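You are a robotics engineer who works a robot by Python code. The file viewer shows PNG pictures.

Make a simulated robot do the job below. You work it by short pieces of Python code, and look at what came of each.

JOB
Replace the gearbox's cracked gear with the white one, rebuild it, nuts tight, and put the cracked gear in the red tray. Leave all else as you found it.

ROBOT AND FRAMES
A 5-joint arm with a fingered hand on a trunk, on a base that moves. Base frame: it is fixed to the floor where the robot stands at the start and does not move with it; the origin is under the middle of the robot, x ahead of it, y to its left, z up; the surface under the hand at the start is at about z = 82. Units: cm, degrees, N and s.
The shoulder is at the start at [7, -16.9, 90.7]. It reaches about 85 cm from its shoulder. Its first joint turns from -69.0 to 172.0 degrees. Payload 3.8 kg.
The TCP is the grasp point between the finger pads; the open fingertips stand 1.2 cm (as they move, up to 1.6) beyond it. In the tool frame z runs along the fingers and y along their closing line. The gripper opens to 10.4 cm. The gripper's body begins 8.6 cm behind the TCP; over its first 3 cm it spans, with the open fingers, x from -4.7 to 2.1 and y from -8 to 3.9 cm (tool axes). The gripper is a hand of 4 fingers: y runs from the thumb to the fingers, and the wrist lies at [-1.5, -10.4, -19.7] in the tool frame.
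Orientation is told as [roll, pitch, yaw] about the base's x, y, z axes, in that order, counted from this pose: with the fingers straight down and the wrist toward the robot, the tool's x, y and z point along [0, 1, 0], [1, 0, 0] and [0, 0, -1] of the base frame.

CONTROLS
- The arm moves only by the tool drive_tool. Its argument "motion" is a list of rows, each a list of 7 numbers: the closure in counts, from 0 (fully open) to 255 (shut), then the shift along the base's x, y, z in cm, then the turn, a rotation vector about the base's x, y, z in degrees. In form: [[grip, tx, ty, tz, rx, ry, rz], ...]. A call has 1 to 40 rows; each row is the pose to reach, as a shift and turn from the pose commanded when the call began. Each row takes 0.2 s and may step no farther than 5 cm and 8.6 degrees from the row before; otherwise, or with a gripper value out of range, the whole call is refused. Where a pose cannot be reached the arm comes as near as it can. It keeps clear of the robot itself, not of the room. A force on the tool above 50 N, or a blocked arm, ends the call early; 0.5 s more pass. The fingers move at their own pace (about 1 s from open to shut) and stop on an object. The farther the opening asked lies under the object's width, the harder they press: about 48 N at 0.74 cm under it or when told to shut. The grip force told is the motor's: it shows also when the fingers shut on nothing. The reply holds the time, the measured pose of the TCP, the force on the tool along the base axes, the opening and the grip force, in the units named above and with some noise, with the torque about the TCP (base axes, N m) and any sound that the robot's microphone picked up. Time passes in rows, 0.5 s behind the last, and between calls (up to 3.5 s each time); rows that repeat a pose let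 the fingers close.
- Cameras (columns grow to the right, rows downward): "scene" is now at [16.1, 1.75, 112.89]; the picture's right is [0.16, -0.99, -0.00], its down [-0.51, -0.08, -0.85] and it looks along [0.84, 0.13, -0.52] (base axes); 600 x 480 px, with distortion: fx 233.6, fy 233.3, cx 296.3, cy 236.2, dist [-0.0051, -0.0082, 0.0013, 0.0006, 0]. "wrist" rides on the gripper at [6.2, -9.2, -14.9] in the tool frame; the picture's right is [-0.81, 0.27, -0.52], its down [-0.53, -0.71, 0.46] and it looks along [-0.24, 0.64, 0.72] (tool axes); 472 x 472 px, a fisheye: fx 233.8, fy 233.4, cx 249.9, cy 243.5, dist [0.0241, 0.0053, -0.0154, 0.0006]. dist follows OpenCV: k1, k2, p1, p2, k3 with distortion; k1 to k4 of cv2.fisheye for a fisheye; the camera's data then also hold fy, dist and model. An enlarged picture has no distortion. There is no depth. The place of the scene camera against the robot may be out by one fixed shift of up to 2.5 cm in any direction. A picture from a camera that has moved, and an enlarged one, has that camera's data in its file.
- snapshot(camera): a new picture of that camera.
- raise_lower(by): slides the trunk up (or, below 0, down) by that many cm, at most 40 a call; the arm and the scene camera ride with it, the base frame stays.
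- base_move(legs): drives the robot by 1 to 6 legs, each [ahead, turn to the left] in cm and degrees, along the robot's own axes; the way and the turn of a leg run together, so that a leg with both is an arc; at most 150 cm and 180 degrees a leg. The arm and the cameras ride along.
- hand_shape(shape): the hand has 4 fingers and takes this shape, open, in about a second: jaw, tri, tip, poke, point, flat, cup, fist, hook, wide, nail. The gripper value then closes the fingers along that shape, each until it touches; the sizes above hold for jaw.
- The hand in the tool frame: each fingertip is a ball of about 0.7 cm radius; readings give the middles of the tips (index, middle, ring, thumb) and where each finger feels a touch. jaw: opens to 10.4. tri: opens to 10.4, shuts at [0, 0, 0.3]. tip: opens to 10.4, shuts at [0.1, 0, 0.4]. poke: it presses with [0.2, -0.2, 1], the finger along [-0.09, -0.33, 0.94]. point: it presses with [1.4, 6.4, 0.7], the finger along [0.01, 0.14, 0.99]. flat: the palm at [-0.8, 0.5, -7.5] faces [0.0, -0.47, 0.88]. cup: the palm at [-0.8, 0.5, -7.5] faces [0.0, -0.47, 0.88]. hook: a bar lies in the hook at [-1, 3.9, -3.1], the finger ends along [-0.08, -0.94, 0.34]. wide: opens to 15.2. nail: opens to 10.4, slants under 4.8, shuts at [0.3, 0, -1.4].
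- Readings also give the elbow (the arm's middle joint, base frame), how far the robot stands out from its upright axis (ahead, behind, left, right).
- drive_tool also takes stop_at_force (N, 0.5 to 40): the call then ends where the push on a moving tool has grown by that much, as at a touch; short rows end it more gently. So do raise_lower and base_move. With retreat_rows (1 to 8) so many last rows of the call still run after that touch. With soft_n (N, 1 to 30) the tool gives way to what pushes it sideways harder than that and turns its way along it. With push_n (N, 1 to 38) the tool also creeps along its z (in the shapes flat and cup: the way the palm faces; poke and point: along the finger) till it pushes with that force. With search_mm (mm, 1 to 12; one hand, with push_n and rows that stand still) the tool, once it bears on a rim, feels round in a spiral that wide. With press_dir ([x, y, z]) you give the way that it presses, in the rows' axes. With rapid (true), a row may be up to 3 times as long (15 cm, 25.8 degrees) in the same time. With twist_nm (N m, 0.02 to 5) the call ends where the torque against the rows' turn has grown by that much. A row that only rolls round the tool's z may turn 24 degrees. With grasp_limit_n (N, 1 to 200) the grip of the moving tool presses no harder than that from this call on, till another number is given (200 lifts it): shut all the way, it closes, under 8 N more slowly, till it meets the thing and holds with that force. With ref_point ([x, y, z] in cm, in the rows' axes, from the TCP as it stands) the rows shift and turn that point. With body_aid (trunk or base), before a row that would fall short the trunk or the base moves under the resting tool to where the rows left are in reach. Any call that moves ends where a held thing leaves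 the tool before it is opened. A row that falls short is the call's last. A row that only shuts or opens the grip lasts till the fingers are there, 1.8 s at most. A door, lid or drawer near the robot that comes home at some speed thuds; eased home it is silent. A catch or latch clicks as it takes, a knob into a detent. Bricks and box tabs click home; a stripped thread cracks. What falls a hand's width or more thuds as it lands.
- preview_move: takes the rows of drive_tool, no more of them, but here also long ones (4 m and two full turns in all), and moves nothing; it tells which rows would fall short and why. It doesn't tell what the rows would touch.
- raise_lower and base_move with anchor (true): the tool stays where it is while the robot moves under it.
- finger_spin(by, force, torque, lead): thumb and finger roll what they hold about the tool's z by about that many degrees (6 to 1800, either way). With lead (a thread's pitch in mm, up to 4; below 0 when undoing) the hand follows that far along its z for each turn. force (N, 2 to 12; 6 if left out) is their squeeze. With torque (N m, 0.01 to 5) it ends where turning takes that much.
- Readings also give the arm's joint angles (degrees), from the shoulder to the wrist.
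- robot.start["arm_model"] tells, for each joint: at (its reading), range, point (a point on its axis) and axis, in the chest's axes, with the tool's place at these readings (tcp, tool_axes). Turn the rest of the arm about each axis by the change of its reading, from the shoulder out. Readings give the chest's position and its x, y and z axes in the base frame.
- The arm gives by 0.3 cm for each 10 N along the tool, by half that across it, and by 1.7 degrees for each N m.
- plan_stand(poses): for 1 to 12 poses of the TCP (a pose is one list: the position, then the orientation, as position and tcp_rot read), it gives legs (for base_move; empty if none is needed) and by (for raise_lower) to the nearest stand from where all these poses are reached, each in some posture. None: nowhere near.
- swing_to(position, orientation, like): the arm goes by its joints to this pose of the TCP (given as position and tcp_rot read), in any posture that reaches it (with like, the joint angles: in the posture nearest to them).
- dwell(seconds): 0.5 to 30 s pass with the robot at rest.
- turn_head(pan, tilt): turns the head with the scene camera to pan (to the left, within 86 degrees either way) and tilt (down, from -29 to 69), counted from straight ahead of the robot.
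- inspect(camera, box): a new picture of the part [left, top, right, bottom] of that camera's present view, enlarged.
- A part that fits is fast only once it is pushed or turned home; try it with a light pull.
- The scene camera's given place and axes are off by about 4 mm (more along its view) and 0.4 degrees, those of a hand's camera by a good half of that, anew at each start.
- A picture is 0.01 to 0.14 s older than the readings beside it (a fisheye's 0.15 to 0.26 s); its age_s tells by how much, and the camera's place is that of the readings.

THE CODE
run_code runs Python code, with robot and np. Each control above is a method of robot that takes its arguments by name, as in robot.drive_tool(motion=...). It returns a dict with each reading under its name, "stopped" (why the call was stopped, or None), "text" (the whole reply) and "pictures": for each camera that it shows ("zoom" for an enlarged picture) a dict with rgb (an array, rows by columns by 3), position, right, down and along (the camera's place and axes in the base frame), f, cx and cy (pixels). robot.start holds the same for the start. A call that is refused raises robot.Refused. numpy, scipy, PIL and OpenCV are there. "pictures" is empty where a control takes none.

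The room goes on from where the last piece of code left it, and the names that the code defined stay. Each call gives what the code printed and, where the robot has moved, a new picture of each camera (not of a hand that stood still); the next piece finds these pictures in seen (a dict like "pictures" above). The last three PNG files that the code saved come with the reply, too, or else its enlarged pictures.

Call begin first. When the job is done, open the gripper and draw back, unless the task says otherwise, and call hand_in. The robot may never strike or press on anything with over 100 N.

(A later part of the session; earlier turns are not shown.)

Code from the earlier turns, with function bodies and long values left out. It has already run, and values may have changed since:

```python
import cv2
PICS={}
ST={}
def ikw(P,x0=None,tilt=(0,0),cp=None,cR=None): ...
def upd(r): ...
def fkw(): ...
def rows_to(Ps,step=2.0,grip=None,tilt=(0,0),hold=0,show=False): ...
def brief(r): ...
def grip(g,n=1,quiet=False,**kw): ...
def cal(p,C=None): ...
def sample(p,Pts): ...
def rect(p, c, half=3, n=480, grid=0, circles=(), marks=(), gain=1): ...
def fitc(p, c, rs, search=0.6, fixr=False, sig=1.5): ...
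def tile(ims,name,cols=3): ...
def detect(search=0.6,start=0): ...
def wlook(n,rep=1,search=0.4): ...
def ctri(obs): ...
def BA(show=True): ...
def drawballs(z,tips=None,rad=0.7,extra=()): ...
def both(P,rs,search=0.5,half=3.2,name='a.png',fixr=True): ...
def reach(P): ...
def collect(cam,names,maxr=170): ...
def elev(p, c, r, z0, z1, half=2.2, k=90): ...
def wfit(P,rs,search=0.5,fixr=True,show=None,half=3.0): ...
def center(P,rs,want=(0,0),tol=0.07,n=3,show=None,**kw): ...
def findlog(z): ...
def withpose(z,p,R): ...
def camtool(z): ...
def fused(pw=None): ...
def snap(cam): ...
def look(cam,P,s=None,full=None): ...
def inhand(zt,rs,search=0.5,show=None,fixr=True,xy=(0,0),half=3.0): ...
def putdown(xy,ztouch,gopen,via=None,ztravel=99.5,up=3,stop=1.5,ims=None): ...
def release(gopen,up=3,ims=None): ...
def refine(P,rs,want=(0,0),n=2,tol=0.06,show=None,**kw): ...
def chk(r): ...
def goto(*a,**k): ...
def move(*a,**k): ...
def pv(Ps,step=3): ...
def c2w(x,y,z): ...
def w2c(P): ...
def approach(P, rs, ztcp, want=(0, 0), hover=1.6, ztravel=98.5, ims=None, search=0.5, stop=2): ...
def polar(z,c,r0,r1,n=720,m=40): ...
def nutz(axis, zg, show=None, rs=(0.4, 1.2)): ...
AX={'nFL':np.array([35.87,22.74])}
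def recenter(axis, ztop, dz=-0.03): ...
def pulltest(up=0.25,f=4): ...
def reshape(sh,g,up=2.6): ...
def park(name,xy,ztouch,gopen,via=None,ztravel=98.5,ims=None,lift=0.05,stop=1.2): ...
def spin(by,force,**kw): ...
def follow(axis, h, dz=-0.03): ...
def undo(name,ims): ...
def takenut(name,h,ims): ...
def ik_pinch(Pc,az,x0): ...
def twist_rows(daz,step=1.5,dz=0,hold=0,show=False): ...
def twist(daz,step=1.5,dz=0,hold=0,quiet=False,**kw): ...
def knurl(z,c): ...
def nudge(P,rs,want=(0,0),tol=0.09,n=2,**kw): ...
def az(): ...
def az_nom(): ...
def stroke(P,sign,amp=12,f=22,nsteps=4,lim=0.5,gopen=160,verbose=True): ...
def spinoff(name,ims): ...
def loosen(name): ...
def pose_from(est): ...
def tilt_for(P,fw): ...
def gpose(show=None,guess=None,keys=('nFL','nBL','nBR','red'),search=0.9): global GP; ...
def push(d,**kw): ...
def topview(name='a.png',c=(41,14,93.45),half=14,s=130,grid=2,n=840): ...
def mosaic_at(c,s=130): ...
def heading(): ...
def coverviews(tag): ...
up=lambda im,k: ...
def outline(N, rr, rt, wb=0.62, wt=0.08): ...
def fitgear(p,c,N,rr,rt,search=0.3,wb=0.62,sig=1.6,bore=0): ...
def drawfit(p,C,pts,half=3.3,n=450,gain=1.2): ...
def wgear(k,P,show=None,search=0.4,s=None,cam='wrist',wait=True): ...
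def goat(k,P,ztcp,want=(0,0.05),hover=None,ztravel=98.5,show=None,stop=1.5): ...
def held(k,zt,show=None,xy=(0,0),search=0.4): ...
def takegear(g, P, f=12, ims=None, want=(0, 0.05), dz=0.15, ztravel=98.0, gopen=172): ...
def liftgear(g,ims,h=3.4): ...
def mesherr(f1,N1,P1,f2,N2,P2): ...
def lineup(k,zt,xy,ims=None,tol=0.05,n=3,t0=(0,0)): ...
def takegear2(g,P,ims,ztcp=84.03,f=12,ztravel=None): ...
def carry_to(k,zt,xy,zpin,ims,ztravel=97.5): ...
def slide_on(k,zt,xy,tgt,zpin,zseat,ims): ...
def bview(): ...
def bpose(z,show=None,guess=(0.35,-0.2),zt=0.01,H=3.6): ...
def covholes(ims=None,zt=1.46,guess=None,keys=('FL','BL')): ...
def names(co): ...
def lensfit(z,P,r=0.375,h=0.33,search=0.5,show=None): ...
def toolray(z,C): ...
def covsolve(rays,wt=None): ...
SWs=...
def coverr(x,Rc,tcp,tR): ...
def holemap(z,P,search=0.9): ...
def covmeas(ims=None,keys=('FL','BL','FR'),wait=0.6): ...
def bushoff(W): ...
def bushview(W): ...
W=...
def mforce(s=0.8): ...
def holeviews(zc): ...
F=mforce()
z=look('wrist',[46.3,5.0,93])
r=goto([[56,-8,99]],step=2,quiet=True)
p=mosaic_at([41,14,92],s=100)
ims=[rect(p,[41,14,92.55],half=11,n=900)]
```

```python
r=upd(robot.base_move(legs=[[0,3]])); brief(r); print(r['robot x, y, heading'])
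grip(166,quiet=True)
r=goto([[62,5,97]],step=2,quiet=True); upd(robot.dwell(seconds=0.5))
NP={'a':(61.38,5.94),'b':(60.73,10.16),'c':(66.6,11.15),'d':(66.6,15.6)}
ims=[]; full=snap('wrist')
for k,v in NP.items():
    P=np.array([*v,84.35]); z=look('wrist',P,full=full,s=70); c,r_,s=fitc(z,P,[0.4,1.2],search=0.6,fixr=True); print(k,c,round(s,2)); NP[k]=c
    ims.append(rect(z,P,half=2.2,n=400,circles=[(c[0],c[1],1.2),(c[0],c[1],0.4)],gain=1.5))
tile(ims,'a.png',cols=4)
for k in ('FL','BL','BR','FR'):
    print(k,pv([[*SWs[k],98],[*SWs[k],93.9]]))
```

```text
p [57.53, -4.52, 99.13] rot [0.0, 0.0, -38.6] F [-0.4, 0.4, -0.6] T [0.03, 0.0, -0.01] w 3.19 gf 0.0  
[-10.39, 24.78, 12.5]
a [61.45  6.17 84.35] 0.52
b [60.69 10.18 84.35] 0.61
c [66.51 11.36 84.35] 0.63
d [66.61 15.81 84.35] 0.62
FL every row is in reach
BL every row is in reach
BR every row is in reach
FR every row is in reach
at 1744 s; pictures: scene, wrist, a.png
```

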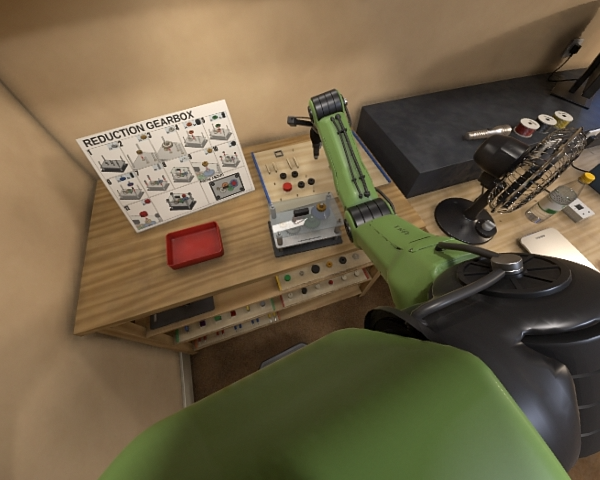

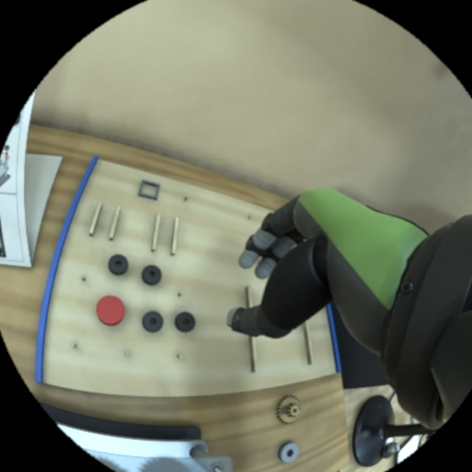

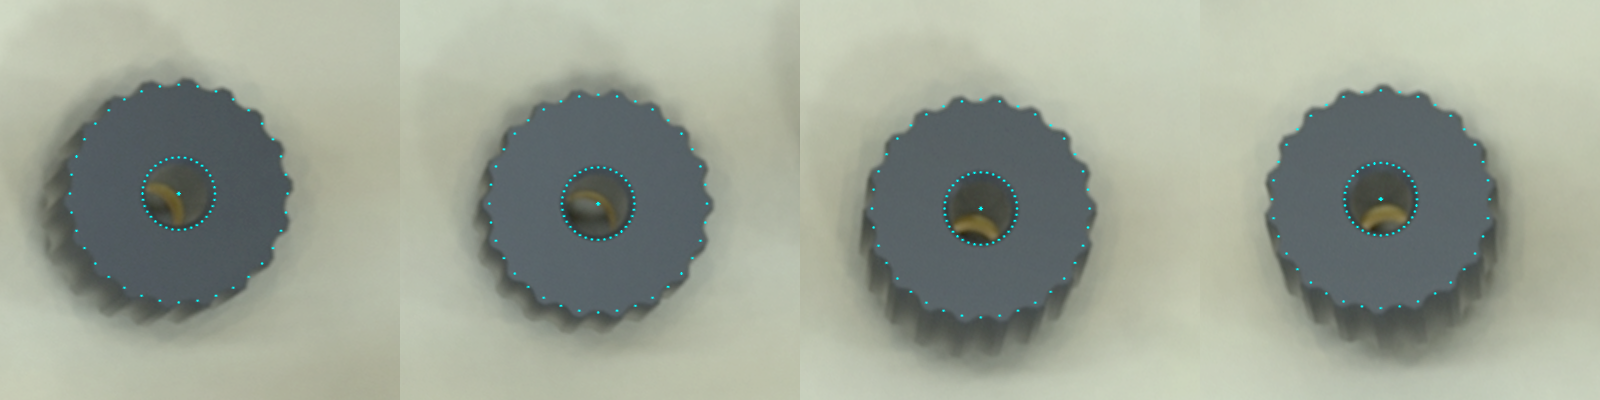

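```python
RS=[0.4,1.2]
def picknut(P,ims):
    P=np.array(P,float); grip(166,quiet=True)
    p=ST['p']
    goto([[p[0],p[1],max(p[2],98.0)],[P[0],P[1],98.0]],step=2,quiet=True)
    c,t,z=approach(P,RS,84.2,want=(0,0.05),ztravel=None,stop=1.5)
    if np.linalg.norm(t[:2]-[0,0.05])>0.15: c,t,z=nudge(P,RS,want=(0,0.05),n=1)
    r=grip(255,n=5,grasp_limit_n=8)
    c,t,z=wfit(P,RS); zt=t[2]
    r=move([0,0,0.8],step=0.15,stop_at_force=3,hold=3,tilt=(0,0)); upd(robot.dwell(seconds=1.0))
    t,c=inhand(zt,RS,show=ims)
    return zt,t
def nutover(k,zt,t,ims):
    p=ST['p']; xy=SWs[k]
    x,t_,R,_=ikw(np.array([xy[0],xy[1],95.5])); tgt=xy-(R@np.array([t[0],t[1],0]))[:2]
    r=goto([[p[0],p[1],98.5],[tgt[0],tgt[1],98.5]],step=1.5); upd(robot.dwell(seconds=0.5))
    assert not r['stopped']
    t,c=inhand(zt,RS,show=None)
    P=np.array([*xy,93.55]); z=look('wrist',P,s=60); cs,r_,s=fitc(z,P,[0.19],search=0.3,fixr=True); print('stud',cs,round(s,2))
    ims.append(rect(z,P,half=2,n=470,circles=[(cs[0],cs[1],0.19)]))
    return t,cs
ims=[]
zt,t=picknut(NP['a'],ims)
t,cs=nutover('FR',zt,t,ims)
tile(ims,'a.png',cols=4)
```

```text
wrist fit [61.37  6.21 84.35] [0.4 1.2] 0.5 tool [0.07 0.11 1.61]
p [61.52, 6.17, 84.35] rot [-0.1, -0.1, -13.1] F [-0.1, 0.0, -0.1] T [0.0, -0.03, 0.01] w 3.57 gf 0.1  
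wrist fit [61.5   6.17 84.35] [0.4 1.2] 0.53 tool [ 0.01 -0.01 -0.04]
p [61.53, 6.12, 84.34] rot [0.0, -0.1, -13.2] F [-0.4, 0.0, 1.0] T [-0.01, 0.01, 0.02] w 1.99 gf 8.3  {'mean force': [0.24, -0.04, 0.18], 'touch': [[0.7, 1.32, 0.36], [-0.55, 1.16, 0.43], None, [0.04, -1.22, 0.29]]}
wrist fit [61.71  6.23 84.35] [0.4 1.2] 0.51 tool [ 0.12  0.18 -0.02]
p [61.49, 6.07, 85.02] rot [-0.3, -0.2, -13.3] F [1.2, -0.9, -0.3] T [0.01, 0.02, 0.02] w 1.99 gf 7.9  {'mean force': [0.1, 0.16, -0.19], 'touch': [[0.7, 1.33, 0.39], [-0.45, 1.16, 0.43], None, [0.09, -1.16, 0.35]]}
in hand [ 0.1   0.17 -0.02] [0.4 1.2] 0.52 world [61.7   6.14 85.03]
p [35.99, 4.91, 98.56] rot [0.1, -0.7, -28.0] F [-0.3, 0.2, -0.8] T [0.01, 0.03, -0.02] w 1.84 gf 8.0  {'touch': [[0.63, 1.28, 0.44], [-0.49, 1.19, 0.42], None, [0.15, -1.26, 0.28]]}
in hand [ 0.06  0.17 -0.02] [0.4 1.2] 0.61 world [36.25  4.93 98.55]
stud [36.02  5.07 93.55] 0.2
at 1763 s; pictures: scene, wrist, a.png
```

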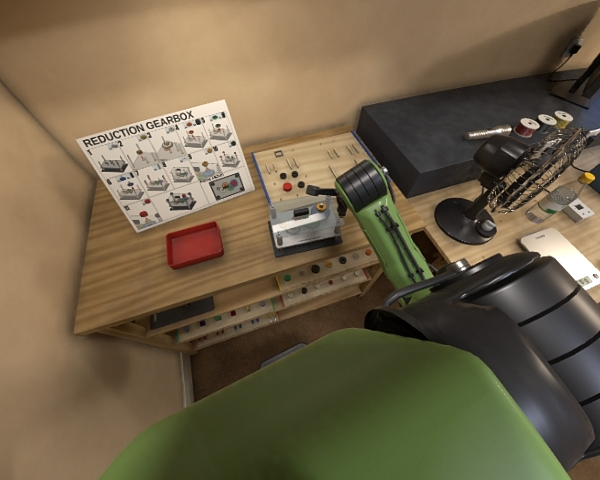

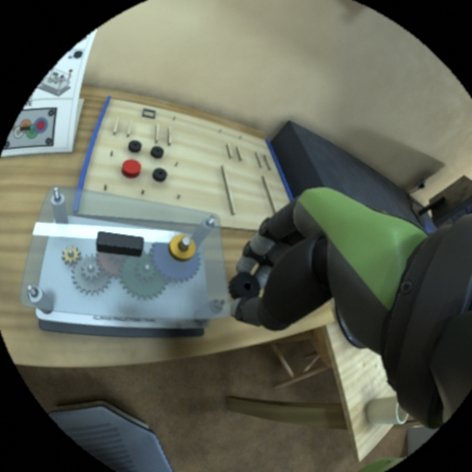

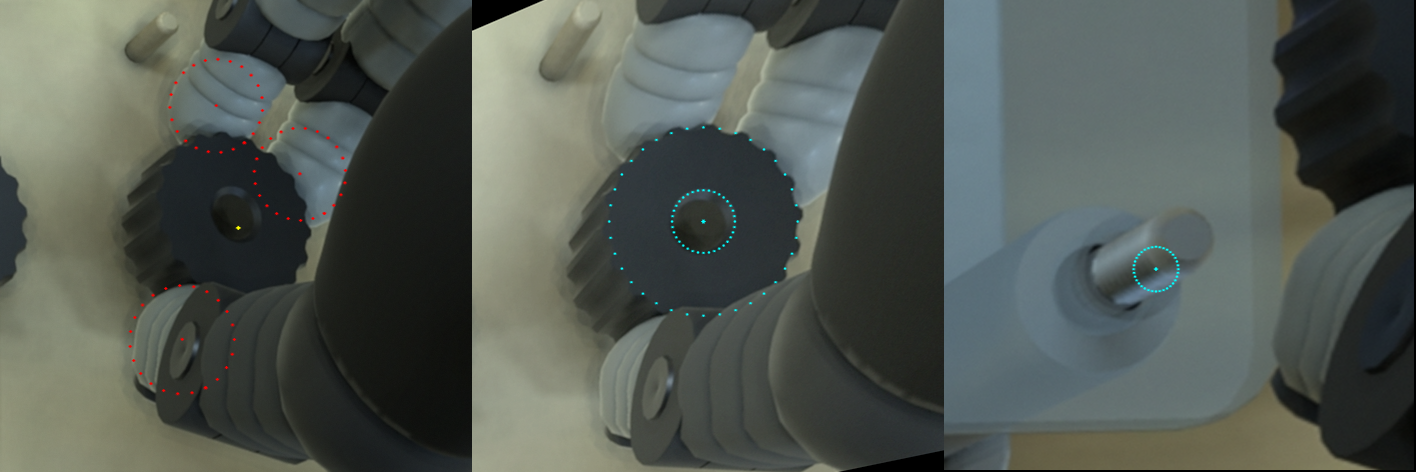

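```python
def nuton(xy,zt,ims,zrest=94.38):
    t,c=inhand(zt,RS); e=np.array([xy[0]-c[0],xy[1]-c[1],95.55-c[2]])
    r=move(e,step=0.4,tilt=(0,0),stop_at_force=2.5,quiet=True)
    for i in range(3):
        upd(robot.dwell(seconds=0.5)); t,c=inhand(zt,RS); e=np.array([xy[0]-c[0],xy[1]-c[1],0])
        if np.linalg.norm(e)<0.07 or i==2: break
        move(e*0.8,quiet=True,tilt=(0,0))
    r=move([0,0,zrest-0.3-c[2]],step=0.06,tilt=(0,0),stop_at_force=2.2,quiet=True); st=r['stopped']
    F=mforce(); t,c=inhand(zt,RS,show=ims); print('F',F,ST['r']['ft_torque'],st and 'stop',ST['r'].get('heard'),r.get('heard'))
    return c,F
ims=[]
c,F=nuton((36.28,4.82),zt,ims)
zz=look('scene',[36.3,4.8,93.5],s=30); ims.append(cv2.resize(zz['rgb'],(470,376)))
tile(ims,'a.png',cols=4)
```

```text
in hand [ 0.06  0.18 -0.02] [0.4 1.2] 0.61 world [36.25  4.93 98.55]
in hand [ 0.08  0.2  -0.02] [0.4 1.2] 0.61 world [36.31  4.73 95.63]
in hand [ 0.07  0.2  -0.02] [0.4 1.2] 0.61 world [36.32  4.85 95.59]
in hand [ 0.01  0.17 -0.02] [0.4 1.2] 0.6 world [36.27  4.81 94.36]
F [-1.06 -0.9  -1.12] [0.01, -0.02, -0.05] stop None None
at 1772 s; pictures: scene, wrist, a.png
```

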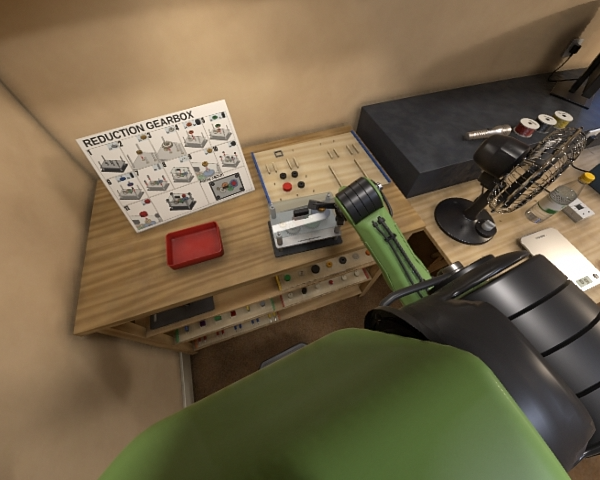

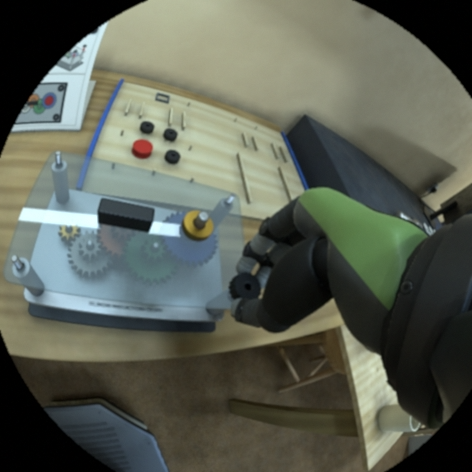

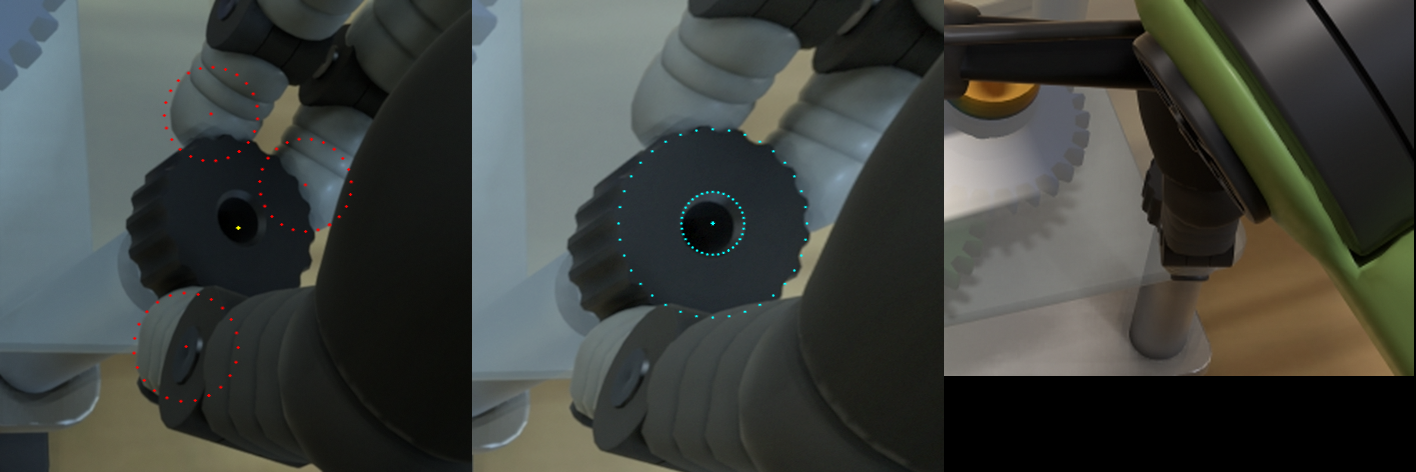

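```python
ims=[]
AX['nFR']=np.array([36.24,4.78])
reshape('tip',165)
P=np.array([*AX['nFR'],94.35])
c,t,z=approach(P,RS,94.3,ztravel=None,ims=None)
c,t,z=nudge(P,RS,tol=0.12,n=1)
h0_,_=nutz(AX['nFR'],94.35,ims)
r=spin(380,4); brief(r)
h,_=nutz(AX['nFR'],h0_-0.14,ims)
tile(ims,'a.png',cols=4)
```

```text
wrist fit [36.24  4.8  94.35] [0.4 1.2] 0.62 tool [0.02 0.02 1.7 ]
p [36.14, 4.67, 94.22] rot [0.1, 0.2, -26.3] F [0.0, -0.2, -0.6] T [-0.01, -0.01, 0.04] w 3.72 gf 0.0  
wrist fit [36.26  4.75 94.35] [0.4 1.2] 0.63 tool [ 0.06  0.04 -0.08]
wrist fit [36.25  4.76 94.35] [0.4 1.2] 0.63 tool [ 0.06  0.02 -0.08]
nut top z 94.39 side err 0.01 score 0.63 tcp [36.2   4.71 94.28]
spin 380 4 -> 379.0 10 None None w 2.59
p [36.09, 4.68, 94.23] rot [0.1, 0.2, -26.3] F [-0.5, -0.2, 0.5] T [0.04, 0.01, 0.02] w 2.59 gf 0.1  {'mean force': [-0.13, 0.13, 0.12], 'fingers rolled': 379.0, 'strokes': 10}
nut top z 94.25 side err 0.01 score 0.59 tcp [36.16  4.73 94.27]
at 1805 s; pictures: scene, wrist, a.png
```

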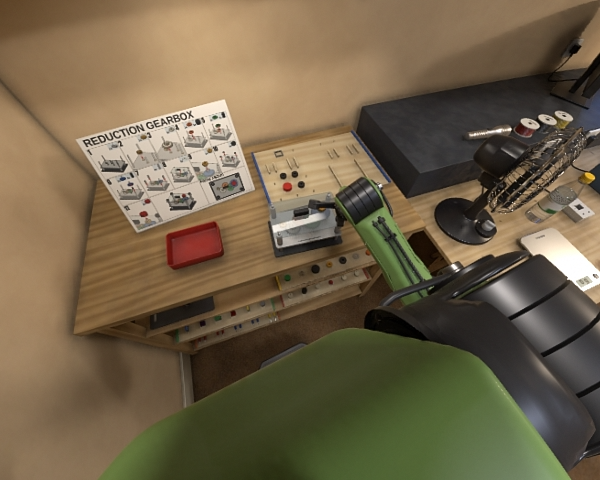

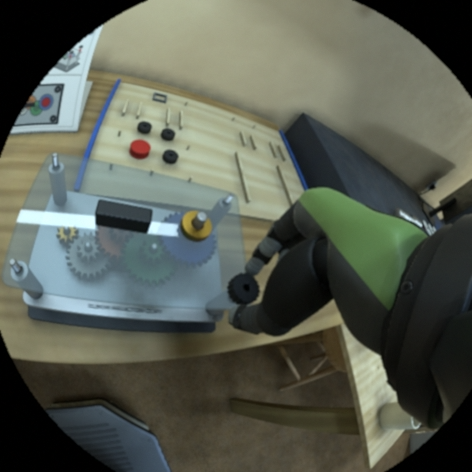

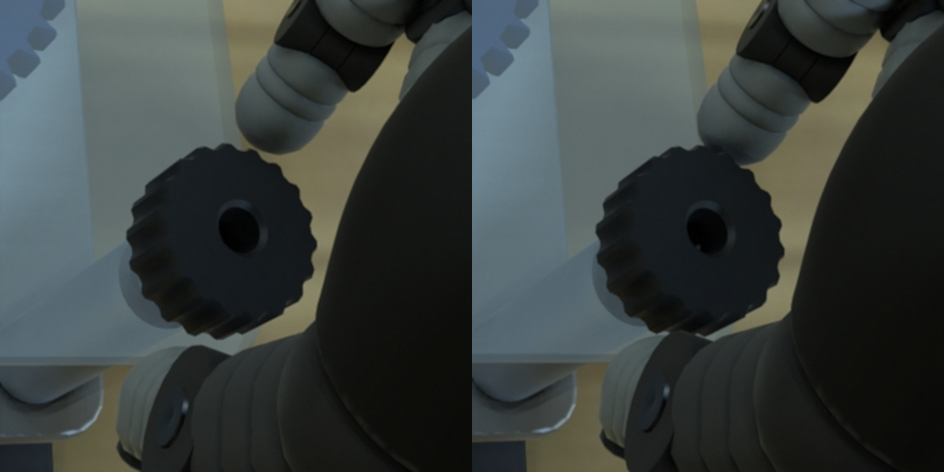

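```python
def rundown(name,h,ims,n=4):
    for k in range(n):
        follow(AX[name],max(h-0.07,93.98))
        r=spin(380,4); h,_=nutz(AX[name],h-0.12,ims if r['stopped'] else None)
        if r.get('heard'): break
        if r['stopped'] and h<94.06: break
    return h
ims=[]
h=rundown('nFR',h,ims,n=3)
if ims: tile(ims,'a.png',cols=4)
```

```text
spin 380 4 -> 378.0 10 None None w 2.77
nut top z 94.05 side err 0.05 score 0.58 tcp [36.21  4.73 94.12]
spin 380 4 -> 301.0 7 it turns too hard, or the strokes slip, at about 0.10 N m None w 2.77
nut top z 93.93 side err 0.05 score 0.54 tcp [36.2   4.79 93.9 ]
at 1846 s; pictures: scene, wrist, a.png
```

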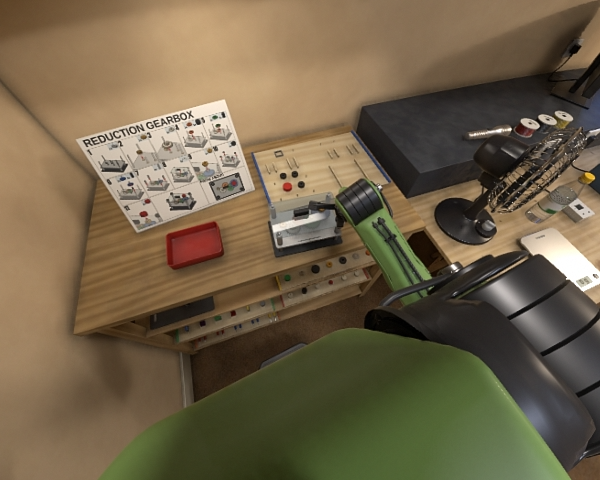

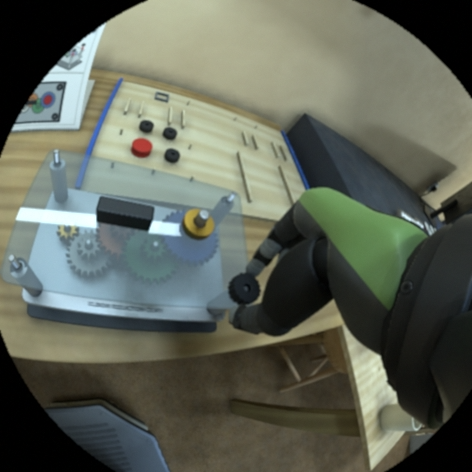

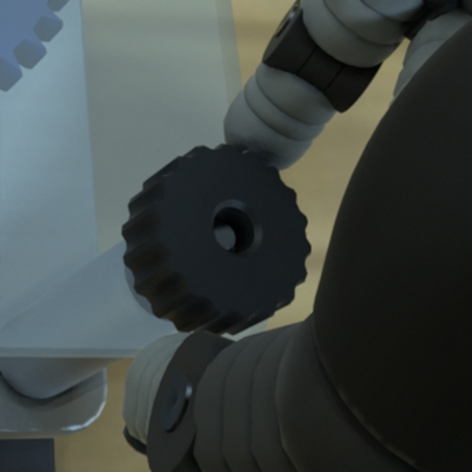

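```python
def nutover(k,zt,t,ims):
    p=ST['p']; xy=SWs[k]
    x,t_,R,_=ikw(np.array([xy[0],xy[1],95.5])); tgt=xy-(R@np.array([t[0],t[1],0]))[:2]
    r=goto([[p[0],p[1],98.5],[tgt[0],tgt[1],98.5]],step=1.5); upd(robot.dwell(seconds=0.5))
    assert not r['stopped']
    t,c=inhand(zt,RS,show=None)
    P=np.array([*xy,93.62]); z=look('wrist',P,s=60); cs,r_,s=fitc(z,P,[0.19],search=0.2,fixr=True); print('stud',cs,round(s,2))
    ims.append(rect(z,P,half=2,n=470,circles=[(cs[0],cs[1],0.19)],grid=0.5))
    return t,cs
ims=[]
reshape('tri',166,up=3.5)
zt,t=picknut(NP['c'],ims)
t,cs=nutover('BL',zt,t,ims)
tile(ims,'a.png',cols=4)
```

```text
wrist fit [66.62 11.34 84.35] [0.4 1.2] 0.55 tool [-0.15  0.06  1.52]
p [66.64, 11.36, 84.24] rot [-0.2, 0.4, -4.4] F [0.3, -0.2, 0.5] T [-0.04, 0.0, -0.03] w 3.57 gf 0.1  {'touch': [None, [-1.3, 2.37, 1.24], None, None]}
wrist fit [66.57 11.32 84.35] [0.4 1.2] 0.55 tool [-0.04 -0.07 -0.16]
p [66.59, 11.33, 84.25] rot [-0.3, 0.4, -4.4] F [0.5, -0.1, -0.6] T [0.0, -0.01, -0.01] w 1.97 gf 7.6  {'mean force': [0.2, 0.18, 0.34], 'touch': [[0.73, 1.18, 0.37], [-0.65, 1.04, 0.44], None, [0.06, -1.19, 0.32]]}
wrist fit [66.77 11.28 84.35] [0.4 1.2] 0.56 tool [-0.03  0.21 -0.15]
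p [66.68, 11.2, 84.92] rot [-0.1, 0.0, -4.7] F [-0.5, -0.1, 0.2] T [0.0, 0.03, 0.0] w 1.95 gf 7.9  {'mean force': [-0.16, -0.16, -0.03], 'touch': [[0.66, 1.12, 0.37], [-0.55, 1.06, 0.38], None, [0.11, -1.22, 0.36]]}
in hand [-0.01  0.2  -0.15] [0.4 1.2] 0.59 world [66.86 11.21 85.09]
p [45.99, 22.78, 98.49] rot [0.2, 0.3, 15.3] F [0.1, 0.3, 0.1] T [0.0, 0.03, 0.01] w 1.9 gf 7.6  {'touch': [[0.57, 1.19, 0.42], [-0.63, 1.05, 0.37], None, [0.16, -1.23, 0.3]]}
in hand [-0.01  0.16 -0.15] [0.4 1.2] 0.61 world [46.22 22.74 98.65]
stud [45.95 22.67 93.62] 0.35
at 1872 s; pictures: scene, wrist, a.png
```

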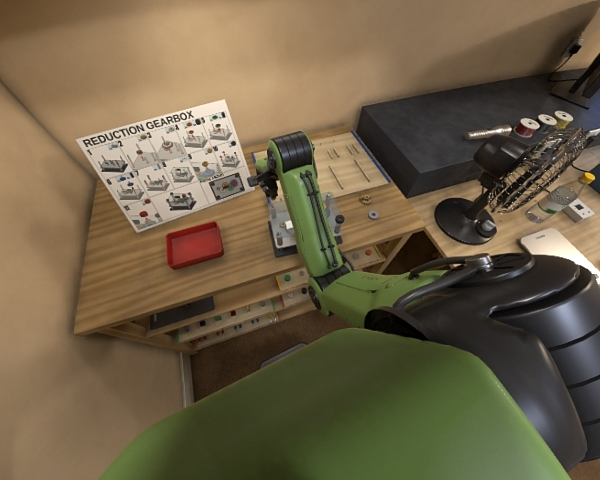

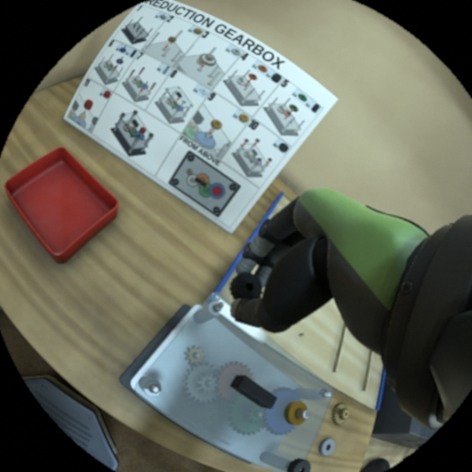

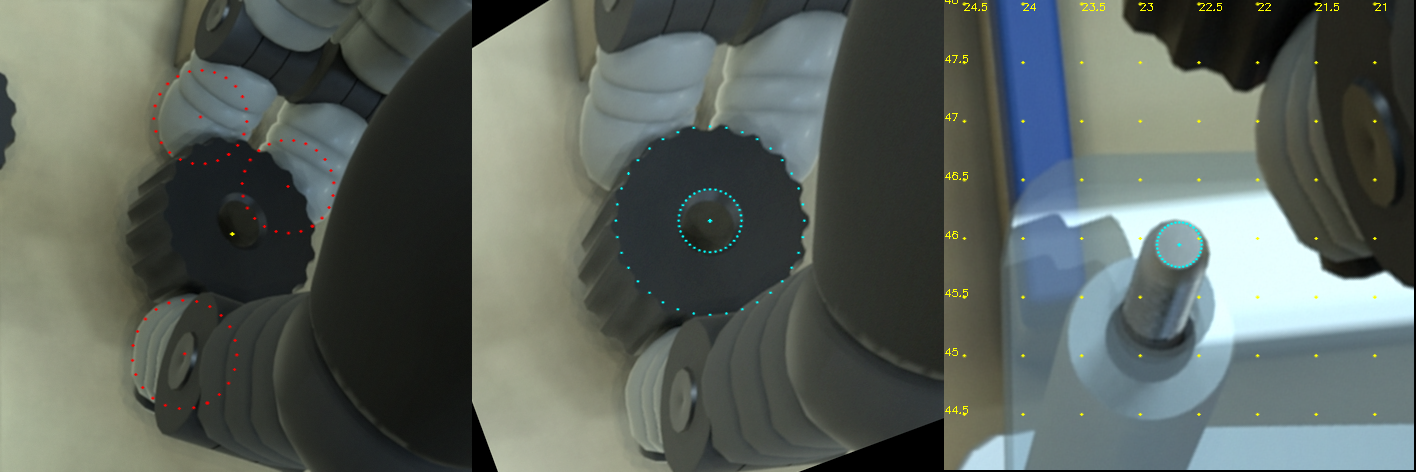

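```python
ims=[]
c,F=nuton((45.98,22.67),zt,ims)
zz=look('scene',[46,22.6,93.5],s=30); ims.append(cv2.resize(zz['rgb'],(470,376)))
tile(ims,'a.png',cols=4)
```

```text
in hand [-0.03  0.15 -0.15] [0.4 1.2] 0.61 world [46.21 22.72 98.65]
in hand [-0.05  0.17 -0.15] [0.4 1.2] 0.65 world [46.07 22.51 95.51]
in hand [-0.05  0.16 -0.15] [0.4 1.2] 0.63 world [45.97 22.74 95.51]
in hand [-0.    0.1  -0.15] [0.4 1.2] 0.6 world [45.88 22.77 95.51]
in hand [-0.05  0.16 -0.15] [0.4 1.2] 0.61 world [46.01 22.61 94.53]
F [ 2.48 -0.83  0.01] [0.0, -0.02, 0.02] stop None None
at 1882 s; pictures: scene, wrist, a.png
```

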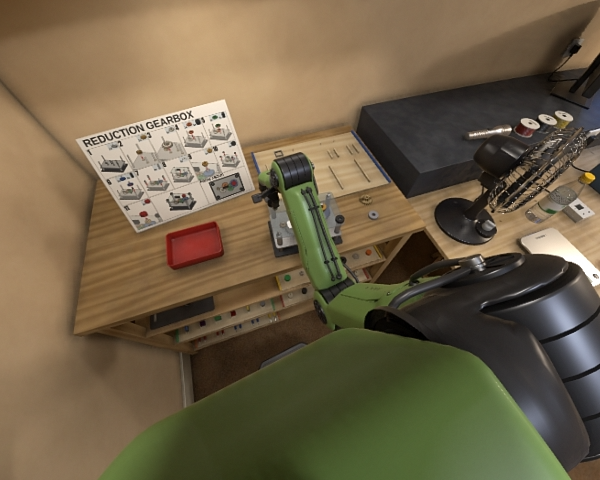

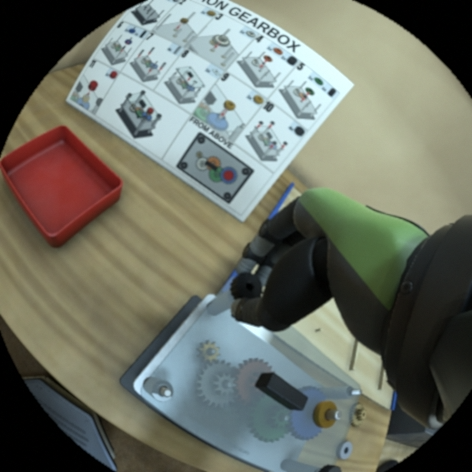

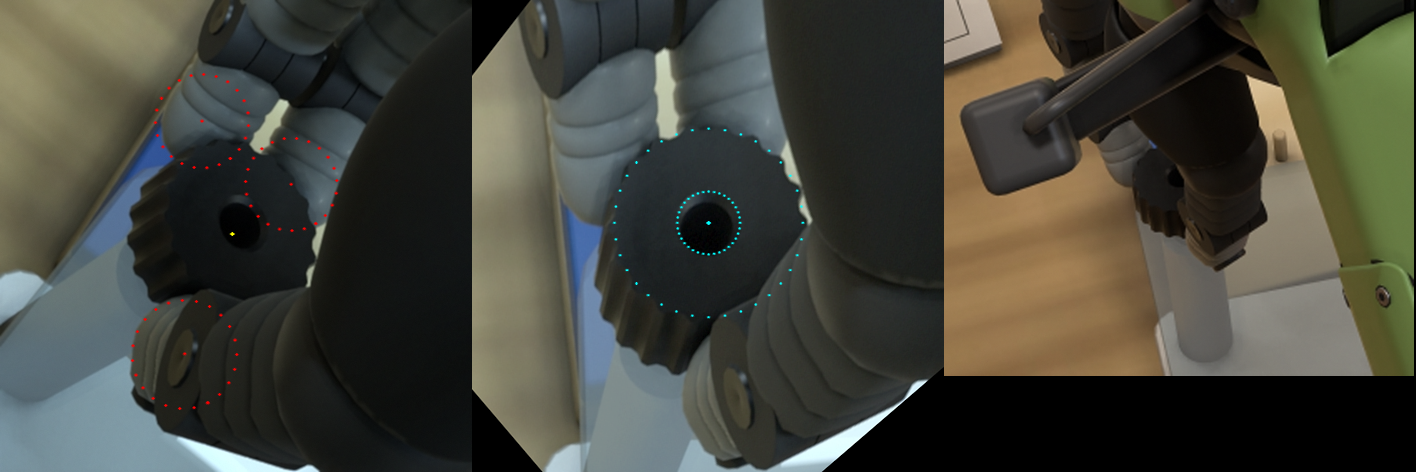

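```python
def nutseat(F,zt,c,zrest=94.38):
    for i in range(3):
        if np.linalg.norm(F[:2])>1.2: move([*np.clip(F[:2]/16*0.9,-0.15,0.15),0],quiet=True,tilt=(0,0))
        if c[2]<zrest+0.06 and i>0: break
        r=move([0,0,max(min(zrest-0.12-c[2],-0.05),-0.4)],step=0.05,tilt=(0,0),stop_at_force=2.5,quiet=True)
        F=mforce(); t,c=inhand(zt,RS); print('F',F,r['stopped'] and 'stop',r.get('heard'))
        if c[2]<zrest+0.06 or F[2]>1.2: break
    return c,F
def startspin(name,ims):
    reshape('tip',165)
    P=np.array([*AX[name],94.38])
    c,t,z=approach(P,RS,94.3,ztravel=None,ims=None)
    c,t,z=nudge(P,RS,tol=0.12,n=1)
    ha,_=nutz(AX[name],94.38,ims)
    r=spin(380,4)
    hb,_=nutz(AX[name],ha-0.14,ims)
    return ha,hb
ims=[]
c,F=nutseat(F,zt,c)
AX['nBL']=c[:2].copy()
ha,hb=startspin('nBL',ims)
if hb<ha-0.08: h=rundown('nBL',hb,ims,n=3)
tile(ims,'a.png',cols=4)
```

```text
in hand [-0.03  0.12 -0.15] [0.4 1.2] 0.59 world [46.05 22.55 94.33]
F [0.3  0.14 0.12] None None
wrist fit [45.92 22.59 94.38] [0.4 1.2] 0.62 tool [0.1  0.05 1.69]
p [46.09, 22.61, 94.43] rot [-0.1, -0.1, 15.5] F [-0.4, 1.1, -0.2] T [0.04, -0.01, 0.02] w 3.7 gf 0.0  
wrist fit [46.07 22.56 94.38] [0.4 1.2] 0.64 tool [-0.    0.11 -0.01]
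wrist fit [46.08 22.57 94.38] [0.4 1.2] 0.65 tool [ 0.01  0.12 -0.01]
wrist fit [46.08 22.6  94.38] [0.4 1.2] 0.66 tool [-0.02 -0.04 -0.06]
nut top z 94.39 side err 0.06 score 0.70 tcp [46.12 22.63 94.32]
spin 380 4 -> 379.0 11 None None w 2.66
nut top z 94.24 side err 0.06 score 0.64 tcp [46.12 22.63 94.32]
spin 380 4 -> 380.0 10 None None w 2.51
nut top z 94.07 side err 0.04 score 0.58 tcp [45.97 22.53 94.13]
spin 380 4 -> 293.0 7 it turns too hard, or the strokes slip, at about 0.11 N m None w 3.04
nut top z 93.99 side err 0.03 score 0.56 tcp [45.97 22.53 94.01]
at 1962 s; pictures: scene, wrist, a.png
```

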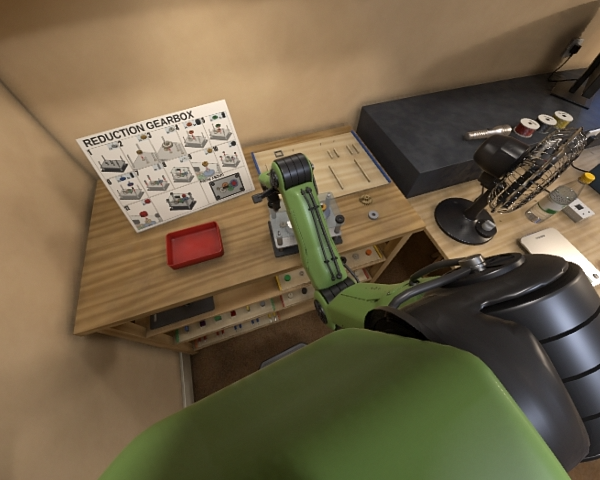

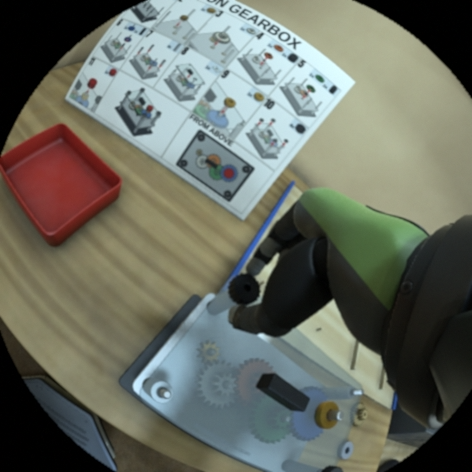

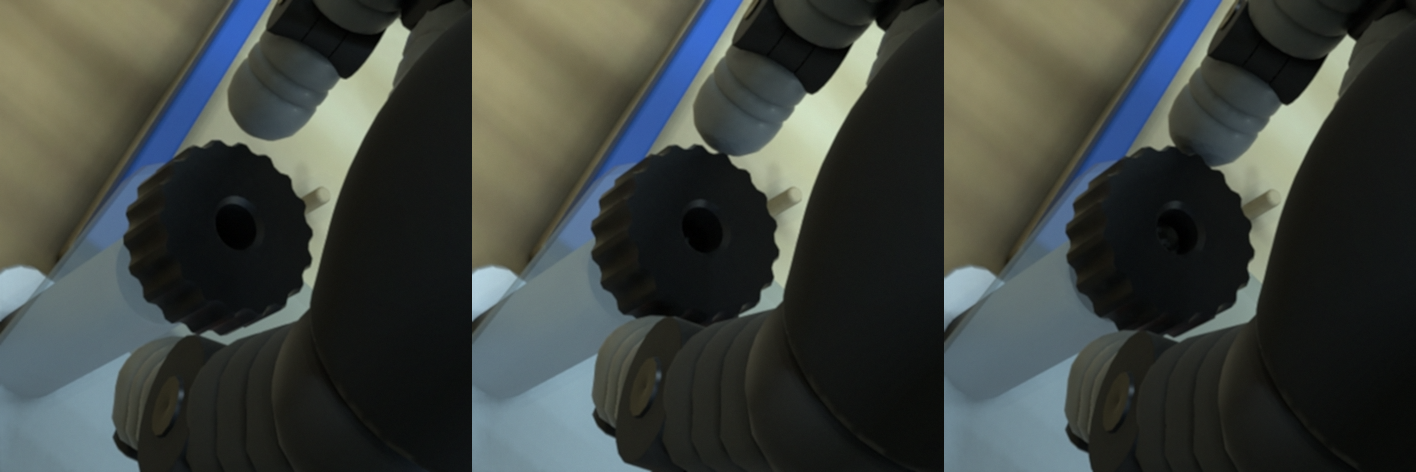

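```python
ims=[]
reshape('tri',166,up=3.5)
zt,t=picknut(NP['b'],ims)
t,cs=nutover('BR',zt,t,ims)
tile(ims,'a.png',cols=4)
```

```text
wrist fit [60.71 10.17 84.35] [0.4 1.2] 0.51 tool [0.1  0.29 1.71]
p [60.72, 10.2, 84.12] rot [0.1, -0.2, -7.6] F [-0.9, 0.1, -0.2] T [-0.01, 0.02, 0.0] w 3.61 gf 0.0  
wrist fit [60.73 10.18 84.35] [0.4 1.2] 0.55 tool [-0.05 -0.03 -0.16]
p [60.72, 10.2, 84.14] rot [0.1, -0.2, -7.6] F [0.1, -1.0, -0.5] T [0.0, 0.01, -0.05] w 1.95 gf 7.3  {'mean force': [-0.03, -0.08, -0.01], 'touch': [[0.6, 1.23, 0.39], [-0.6, 1.19, 0.26], None, [0.08, -1.17, 0.34]]}
wrist fit [60.89 10.18 84.35] [0.4 1.2] 0.56 tool [-0.02  0.13 -0.16]
p [60.74, 10.23, 84.95] rot [-0.1, 0.2, -7.5] F [-0.1, 0.6, -0.7] T [-0.04, 0.03, -0.01] w 1.95 gf 7.0  {'mean force': [0.01, 0.13, -0.18], 'touch': [[0.58, 1.2, 0.44], [-0.63, 1.26, 0.41], None, [0.07, -1.24, 0.28]]}
in hand [-0.05  0.15 -0.16] [0.4 1.2] 0.58 world [60.87 10.15 85.11]
p [46.18, 5.21, 98.52] rot [-0.1, 0.0, -25.4] F [0.2, -0.3, -0.1] T [-0.02, 0.02, -0.02] w 1.96 gf 7.5  {'touch': [[0.65, 1.28, 0.35], [-0.6, 1.25, 0.43], None, [0.07, -1.22, 0.35]]}
in hand [-0.03  0.16 -0.16] [0.4 1.2] 0.61 world [46.29  5.08 98.65]
stud [46.3   4.98 93.62] 0.22
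at 1986 s; pictures: scene, wrist, a.png
```

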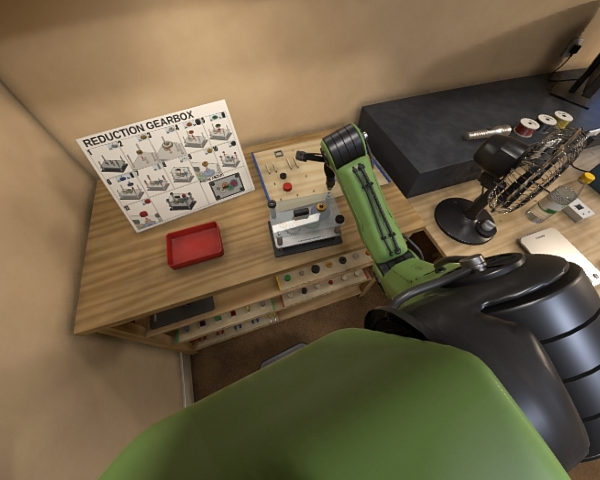

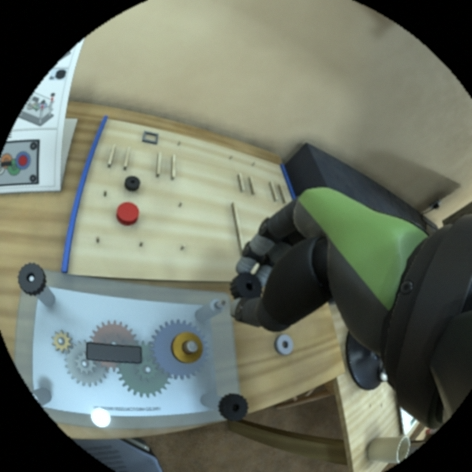

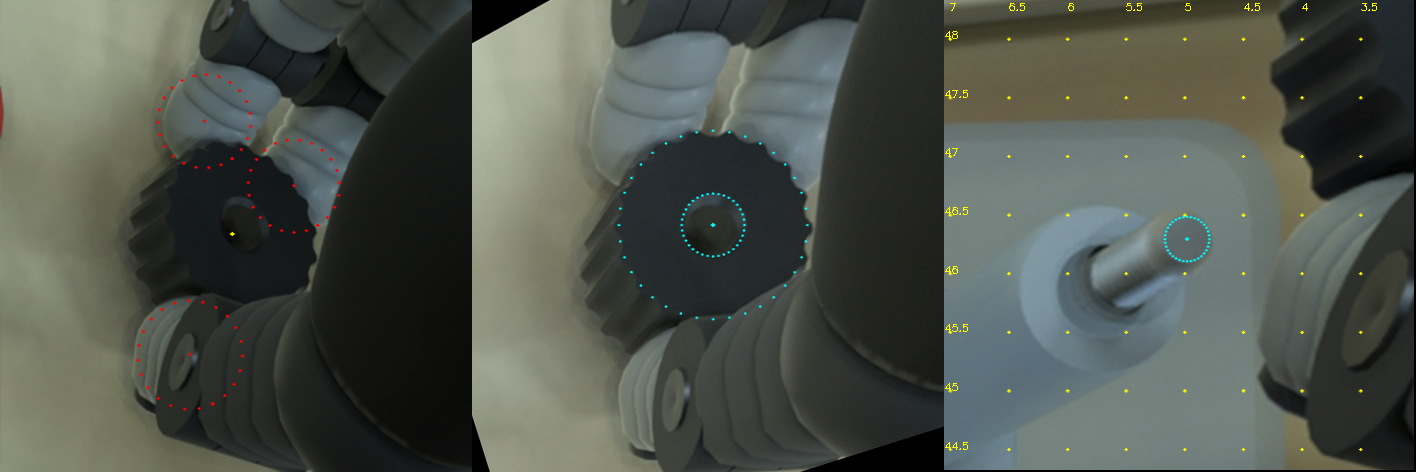

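```python
ims=[]
c,F=nuton((46.33,4.95),zt,ims)
if c[2]<94.7:
    if c[2]>94.44 or np.linalg.norm(F[:2])>1.5: c,F=nutseat(F,zt,c)
    if c[2]<94.48:
        AX['nBR']=c[:2].copy()
        ha,hb=startspin('nBR',ims)
        if hb<ha-0.08: h=rundown('nBR',hb,ims,n=3)
tile(ims,'a.png',cols=3)
```

```text
in hand [-0.03  0.16 -0.16] [0.4 1.2] 0.61 world [46.29  5.08 98.65]
in hand [-0.03  0.16 -0.16] [0.4 1.2] 0.62 world [46.44  4.92 95.66]
in hand [-0.05  0.15 -0.16] [0.4 1.2] 0.61 world [46.27  4.89 95.59]
in hand [-0.06  0.13 -0.16] [0.4 1.2] 0.62 world [46.33  4.99 95.62]
in hand [-0.06  0.12 -0.16] [0.4 1.2] 0.6 world [46.33  4.98 94.36]
F [-0.09 -1.32  0.66] [0.0, -0.03, 0.02] stop None None
wrist fit [46.24  5.02 94.38] [0.4 1.2] 0.61 tool [ 0.12 -0.08  1.5 ]
p [46.35, 4.94, 94.31] rot [0.0, 0.0, -23.9] F [0.3, -0.6, 0.3] T [-0.02, 0.0, -0.01] w 3.42 gf 0.1  
wrist fit [46.25  4.91 94.38] [0.4 1.2] 0.63 tool [-0.06 -0.09 -0.05]
wrist fit [46.26  4.91 94.38] [0.4 1.2] 0.63 tool [-0.05 -0.08 -0.04]
nut top z 94.40 side err 0.09 score 0.64 tcp [46.36  4.93 94.34]
spin 380 4 -> 379.0 10 None None w 2.68
nut top z 94.19 side err 0.05 score 0.61 tcp [46.35  5.   94.26]
spin 380 4 -> 378.0 10 None None w 2.56
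nut top z 94.02 side err 0.04 score 0.60 tcp [46.36  5.01 94.15]
spin 380 4 -> 341.0 8 it turns too hard, or the strokes slip, at about 0.11 N m None w 2.81
nut top z 93.93 side err 0.01 score 0.59 tcp [46.36  5.04 93.94]
at 2074 s; pictures: scene, wrist, a.png
```

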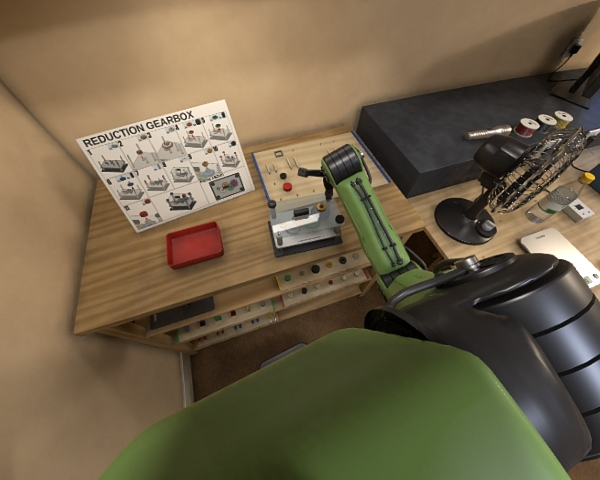

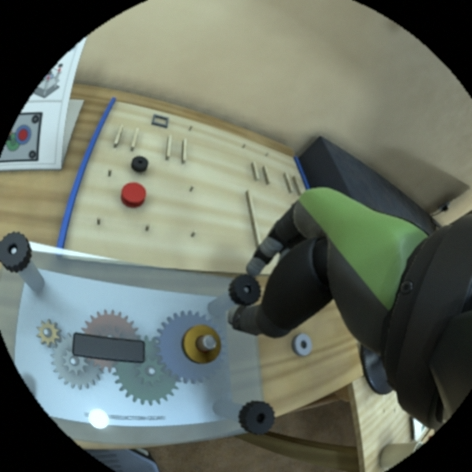

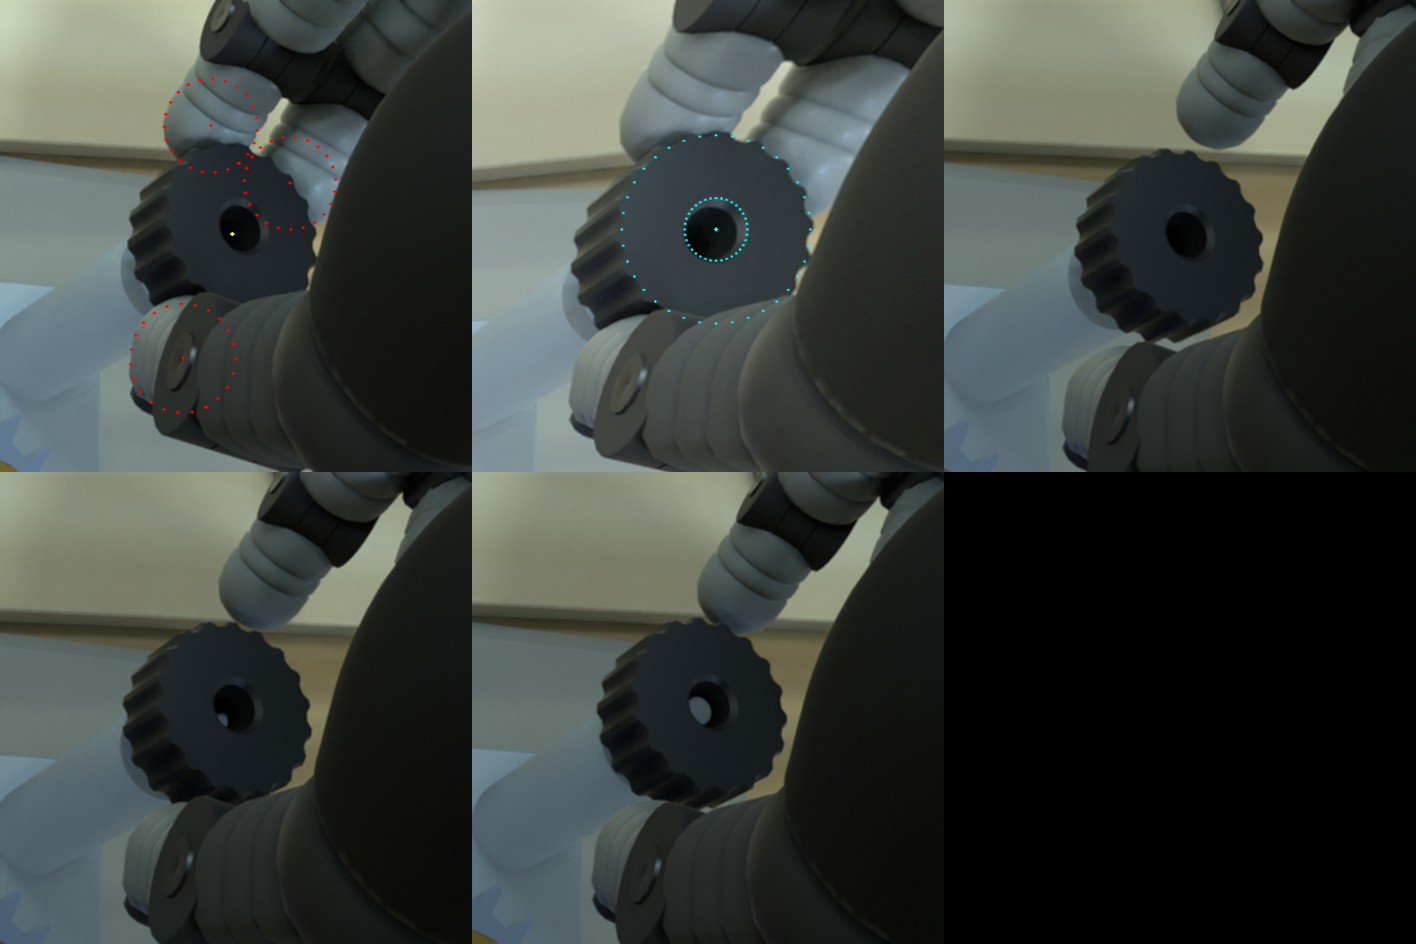

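```python
ims=[]
reshape('tri',166,up=3.5)
zt,t=picknut(NP['d'],ims)
t,cs=nutover('FL',zt,t,ims)
tile(ims,'a.png',cols=4)
```

```text
wrist fit [66.62 15.84 84.35] [0.4 1.2] 0.55 tool [0.11 0.1  1.61]
p [66.65, 15.83, 84.15] rot [-0.1, 0.2, 1.0] F [0.5, 0.5, 0.3] T [0.02, 0.01, 0.01] w 3.68 gf 0.1  
wrist fit [66.63 15.86 84.35] [0.4 1.2] 0.57 tool [ 0.02  0.02 -0.2 ]
p [66.66, 15.81, 84.15] rot [-0.2, 0.2, 1.0] F [-0.3, 0.6, 0.1] T [0.03, 0.01, 0.02] w 1.92 gf 7.6  {'mean force': [0.12, -0.19, 0.16], 'touch': [[0.68, 1.2, 0.39], [-0.51, 1.12, 0.36], None, [0.09, -1.32, 0.24]]}
wrist fit [66.63 15.95 84.35] [0.4 1.2] 0.58 tool [ 0.13  0.01 -0.2 ]
p [66.51, 15.71, 84.9] rot [-0.2, 0.2, 0.9] F [0.1, 0.1, -0.5] T [0.06, 0.02, 0.03] w 1.93 gf 8.3  {'mean force': [-0.25, 0.15, 0.09], 'touch': [[0.59, 1.19, 0.35], [-0.65, 1.08, 0.35], None, [0.15, -1.32, 0.28]]}
in hand [ 0.09  0.02 -0.2 ] [0.4 1.2] 0.59 world [66.55 15.83 85.14]
p [36.03, 22.45, 98.52] rot [0.1, -0.1, 21.3] F [-0.4, 0.5, 0.1] T [0.01, 0.02, 0.0] w 1.98 gf 8.2  {'touch': [[0.73, 1.13, 0.35], [-0.58, 1.06, 0.42], None, [0.14, -1.32, 0.23]]}
in hand [ 0.06 -0.02 -0.2 ] [0.4 1.2] 0.66 world [36.03 22.47 98.77]
stud [35.98 22.43 93.62] 0.4
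at 2100 s; pictures: scene, wrist, a.png
```

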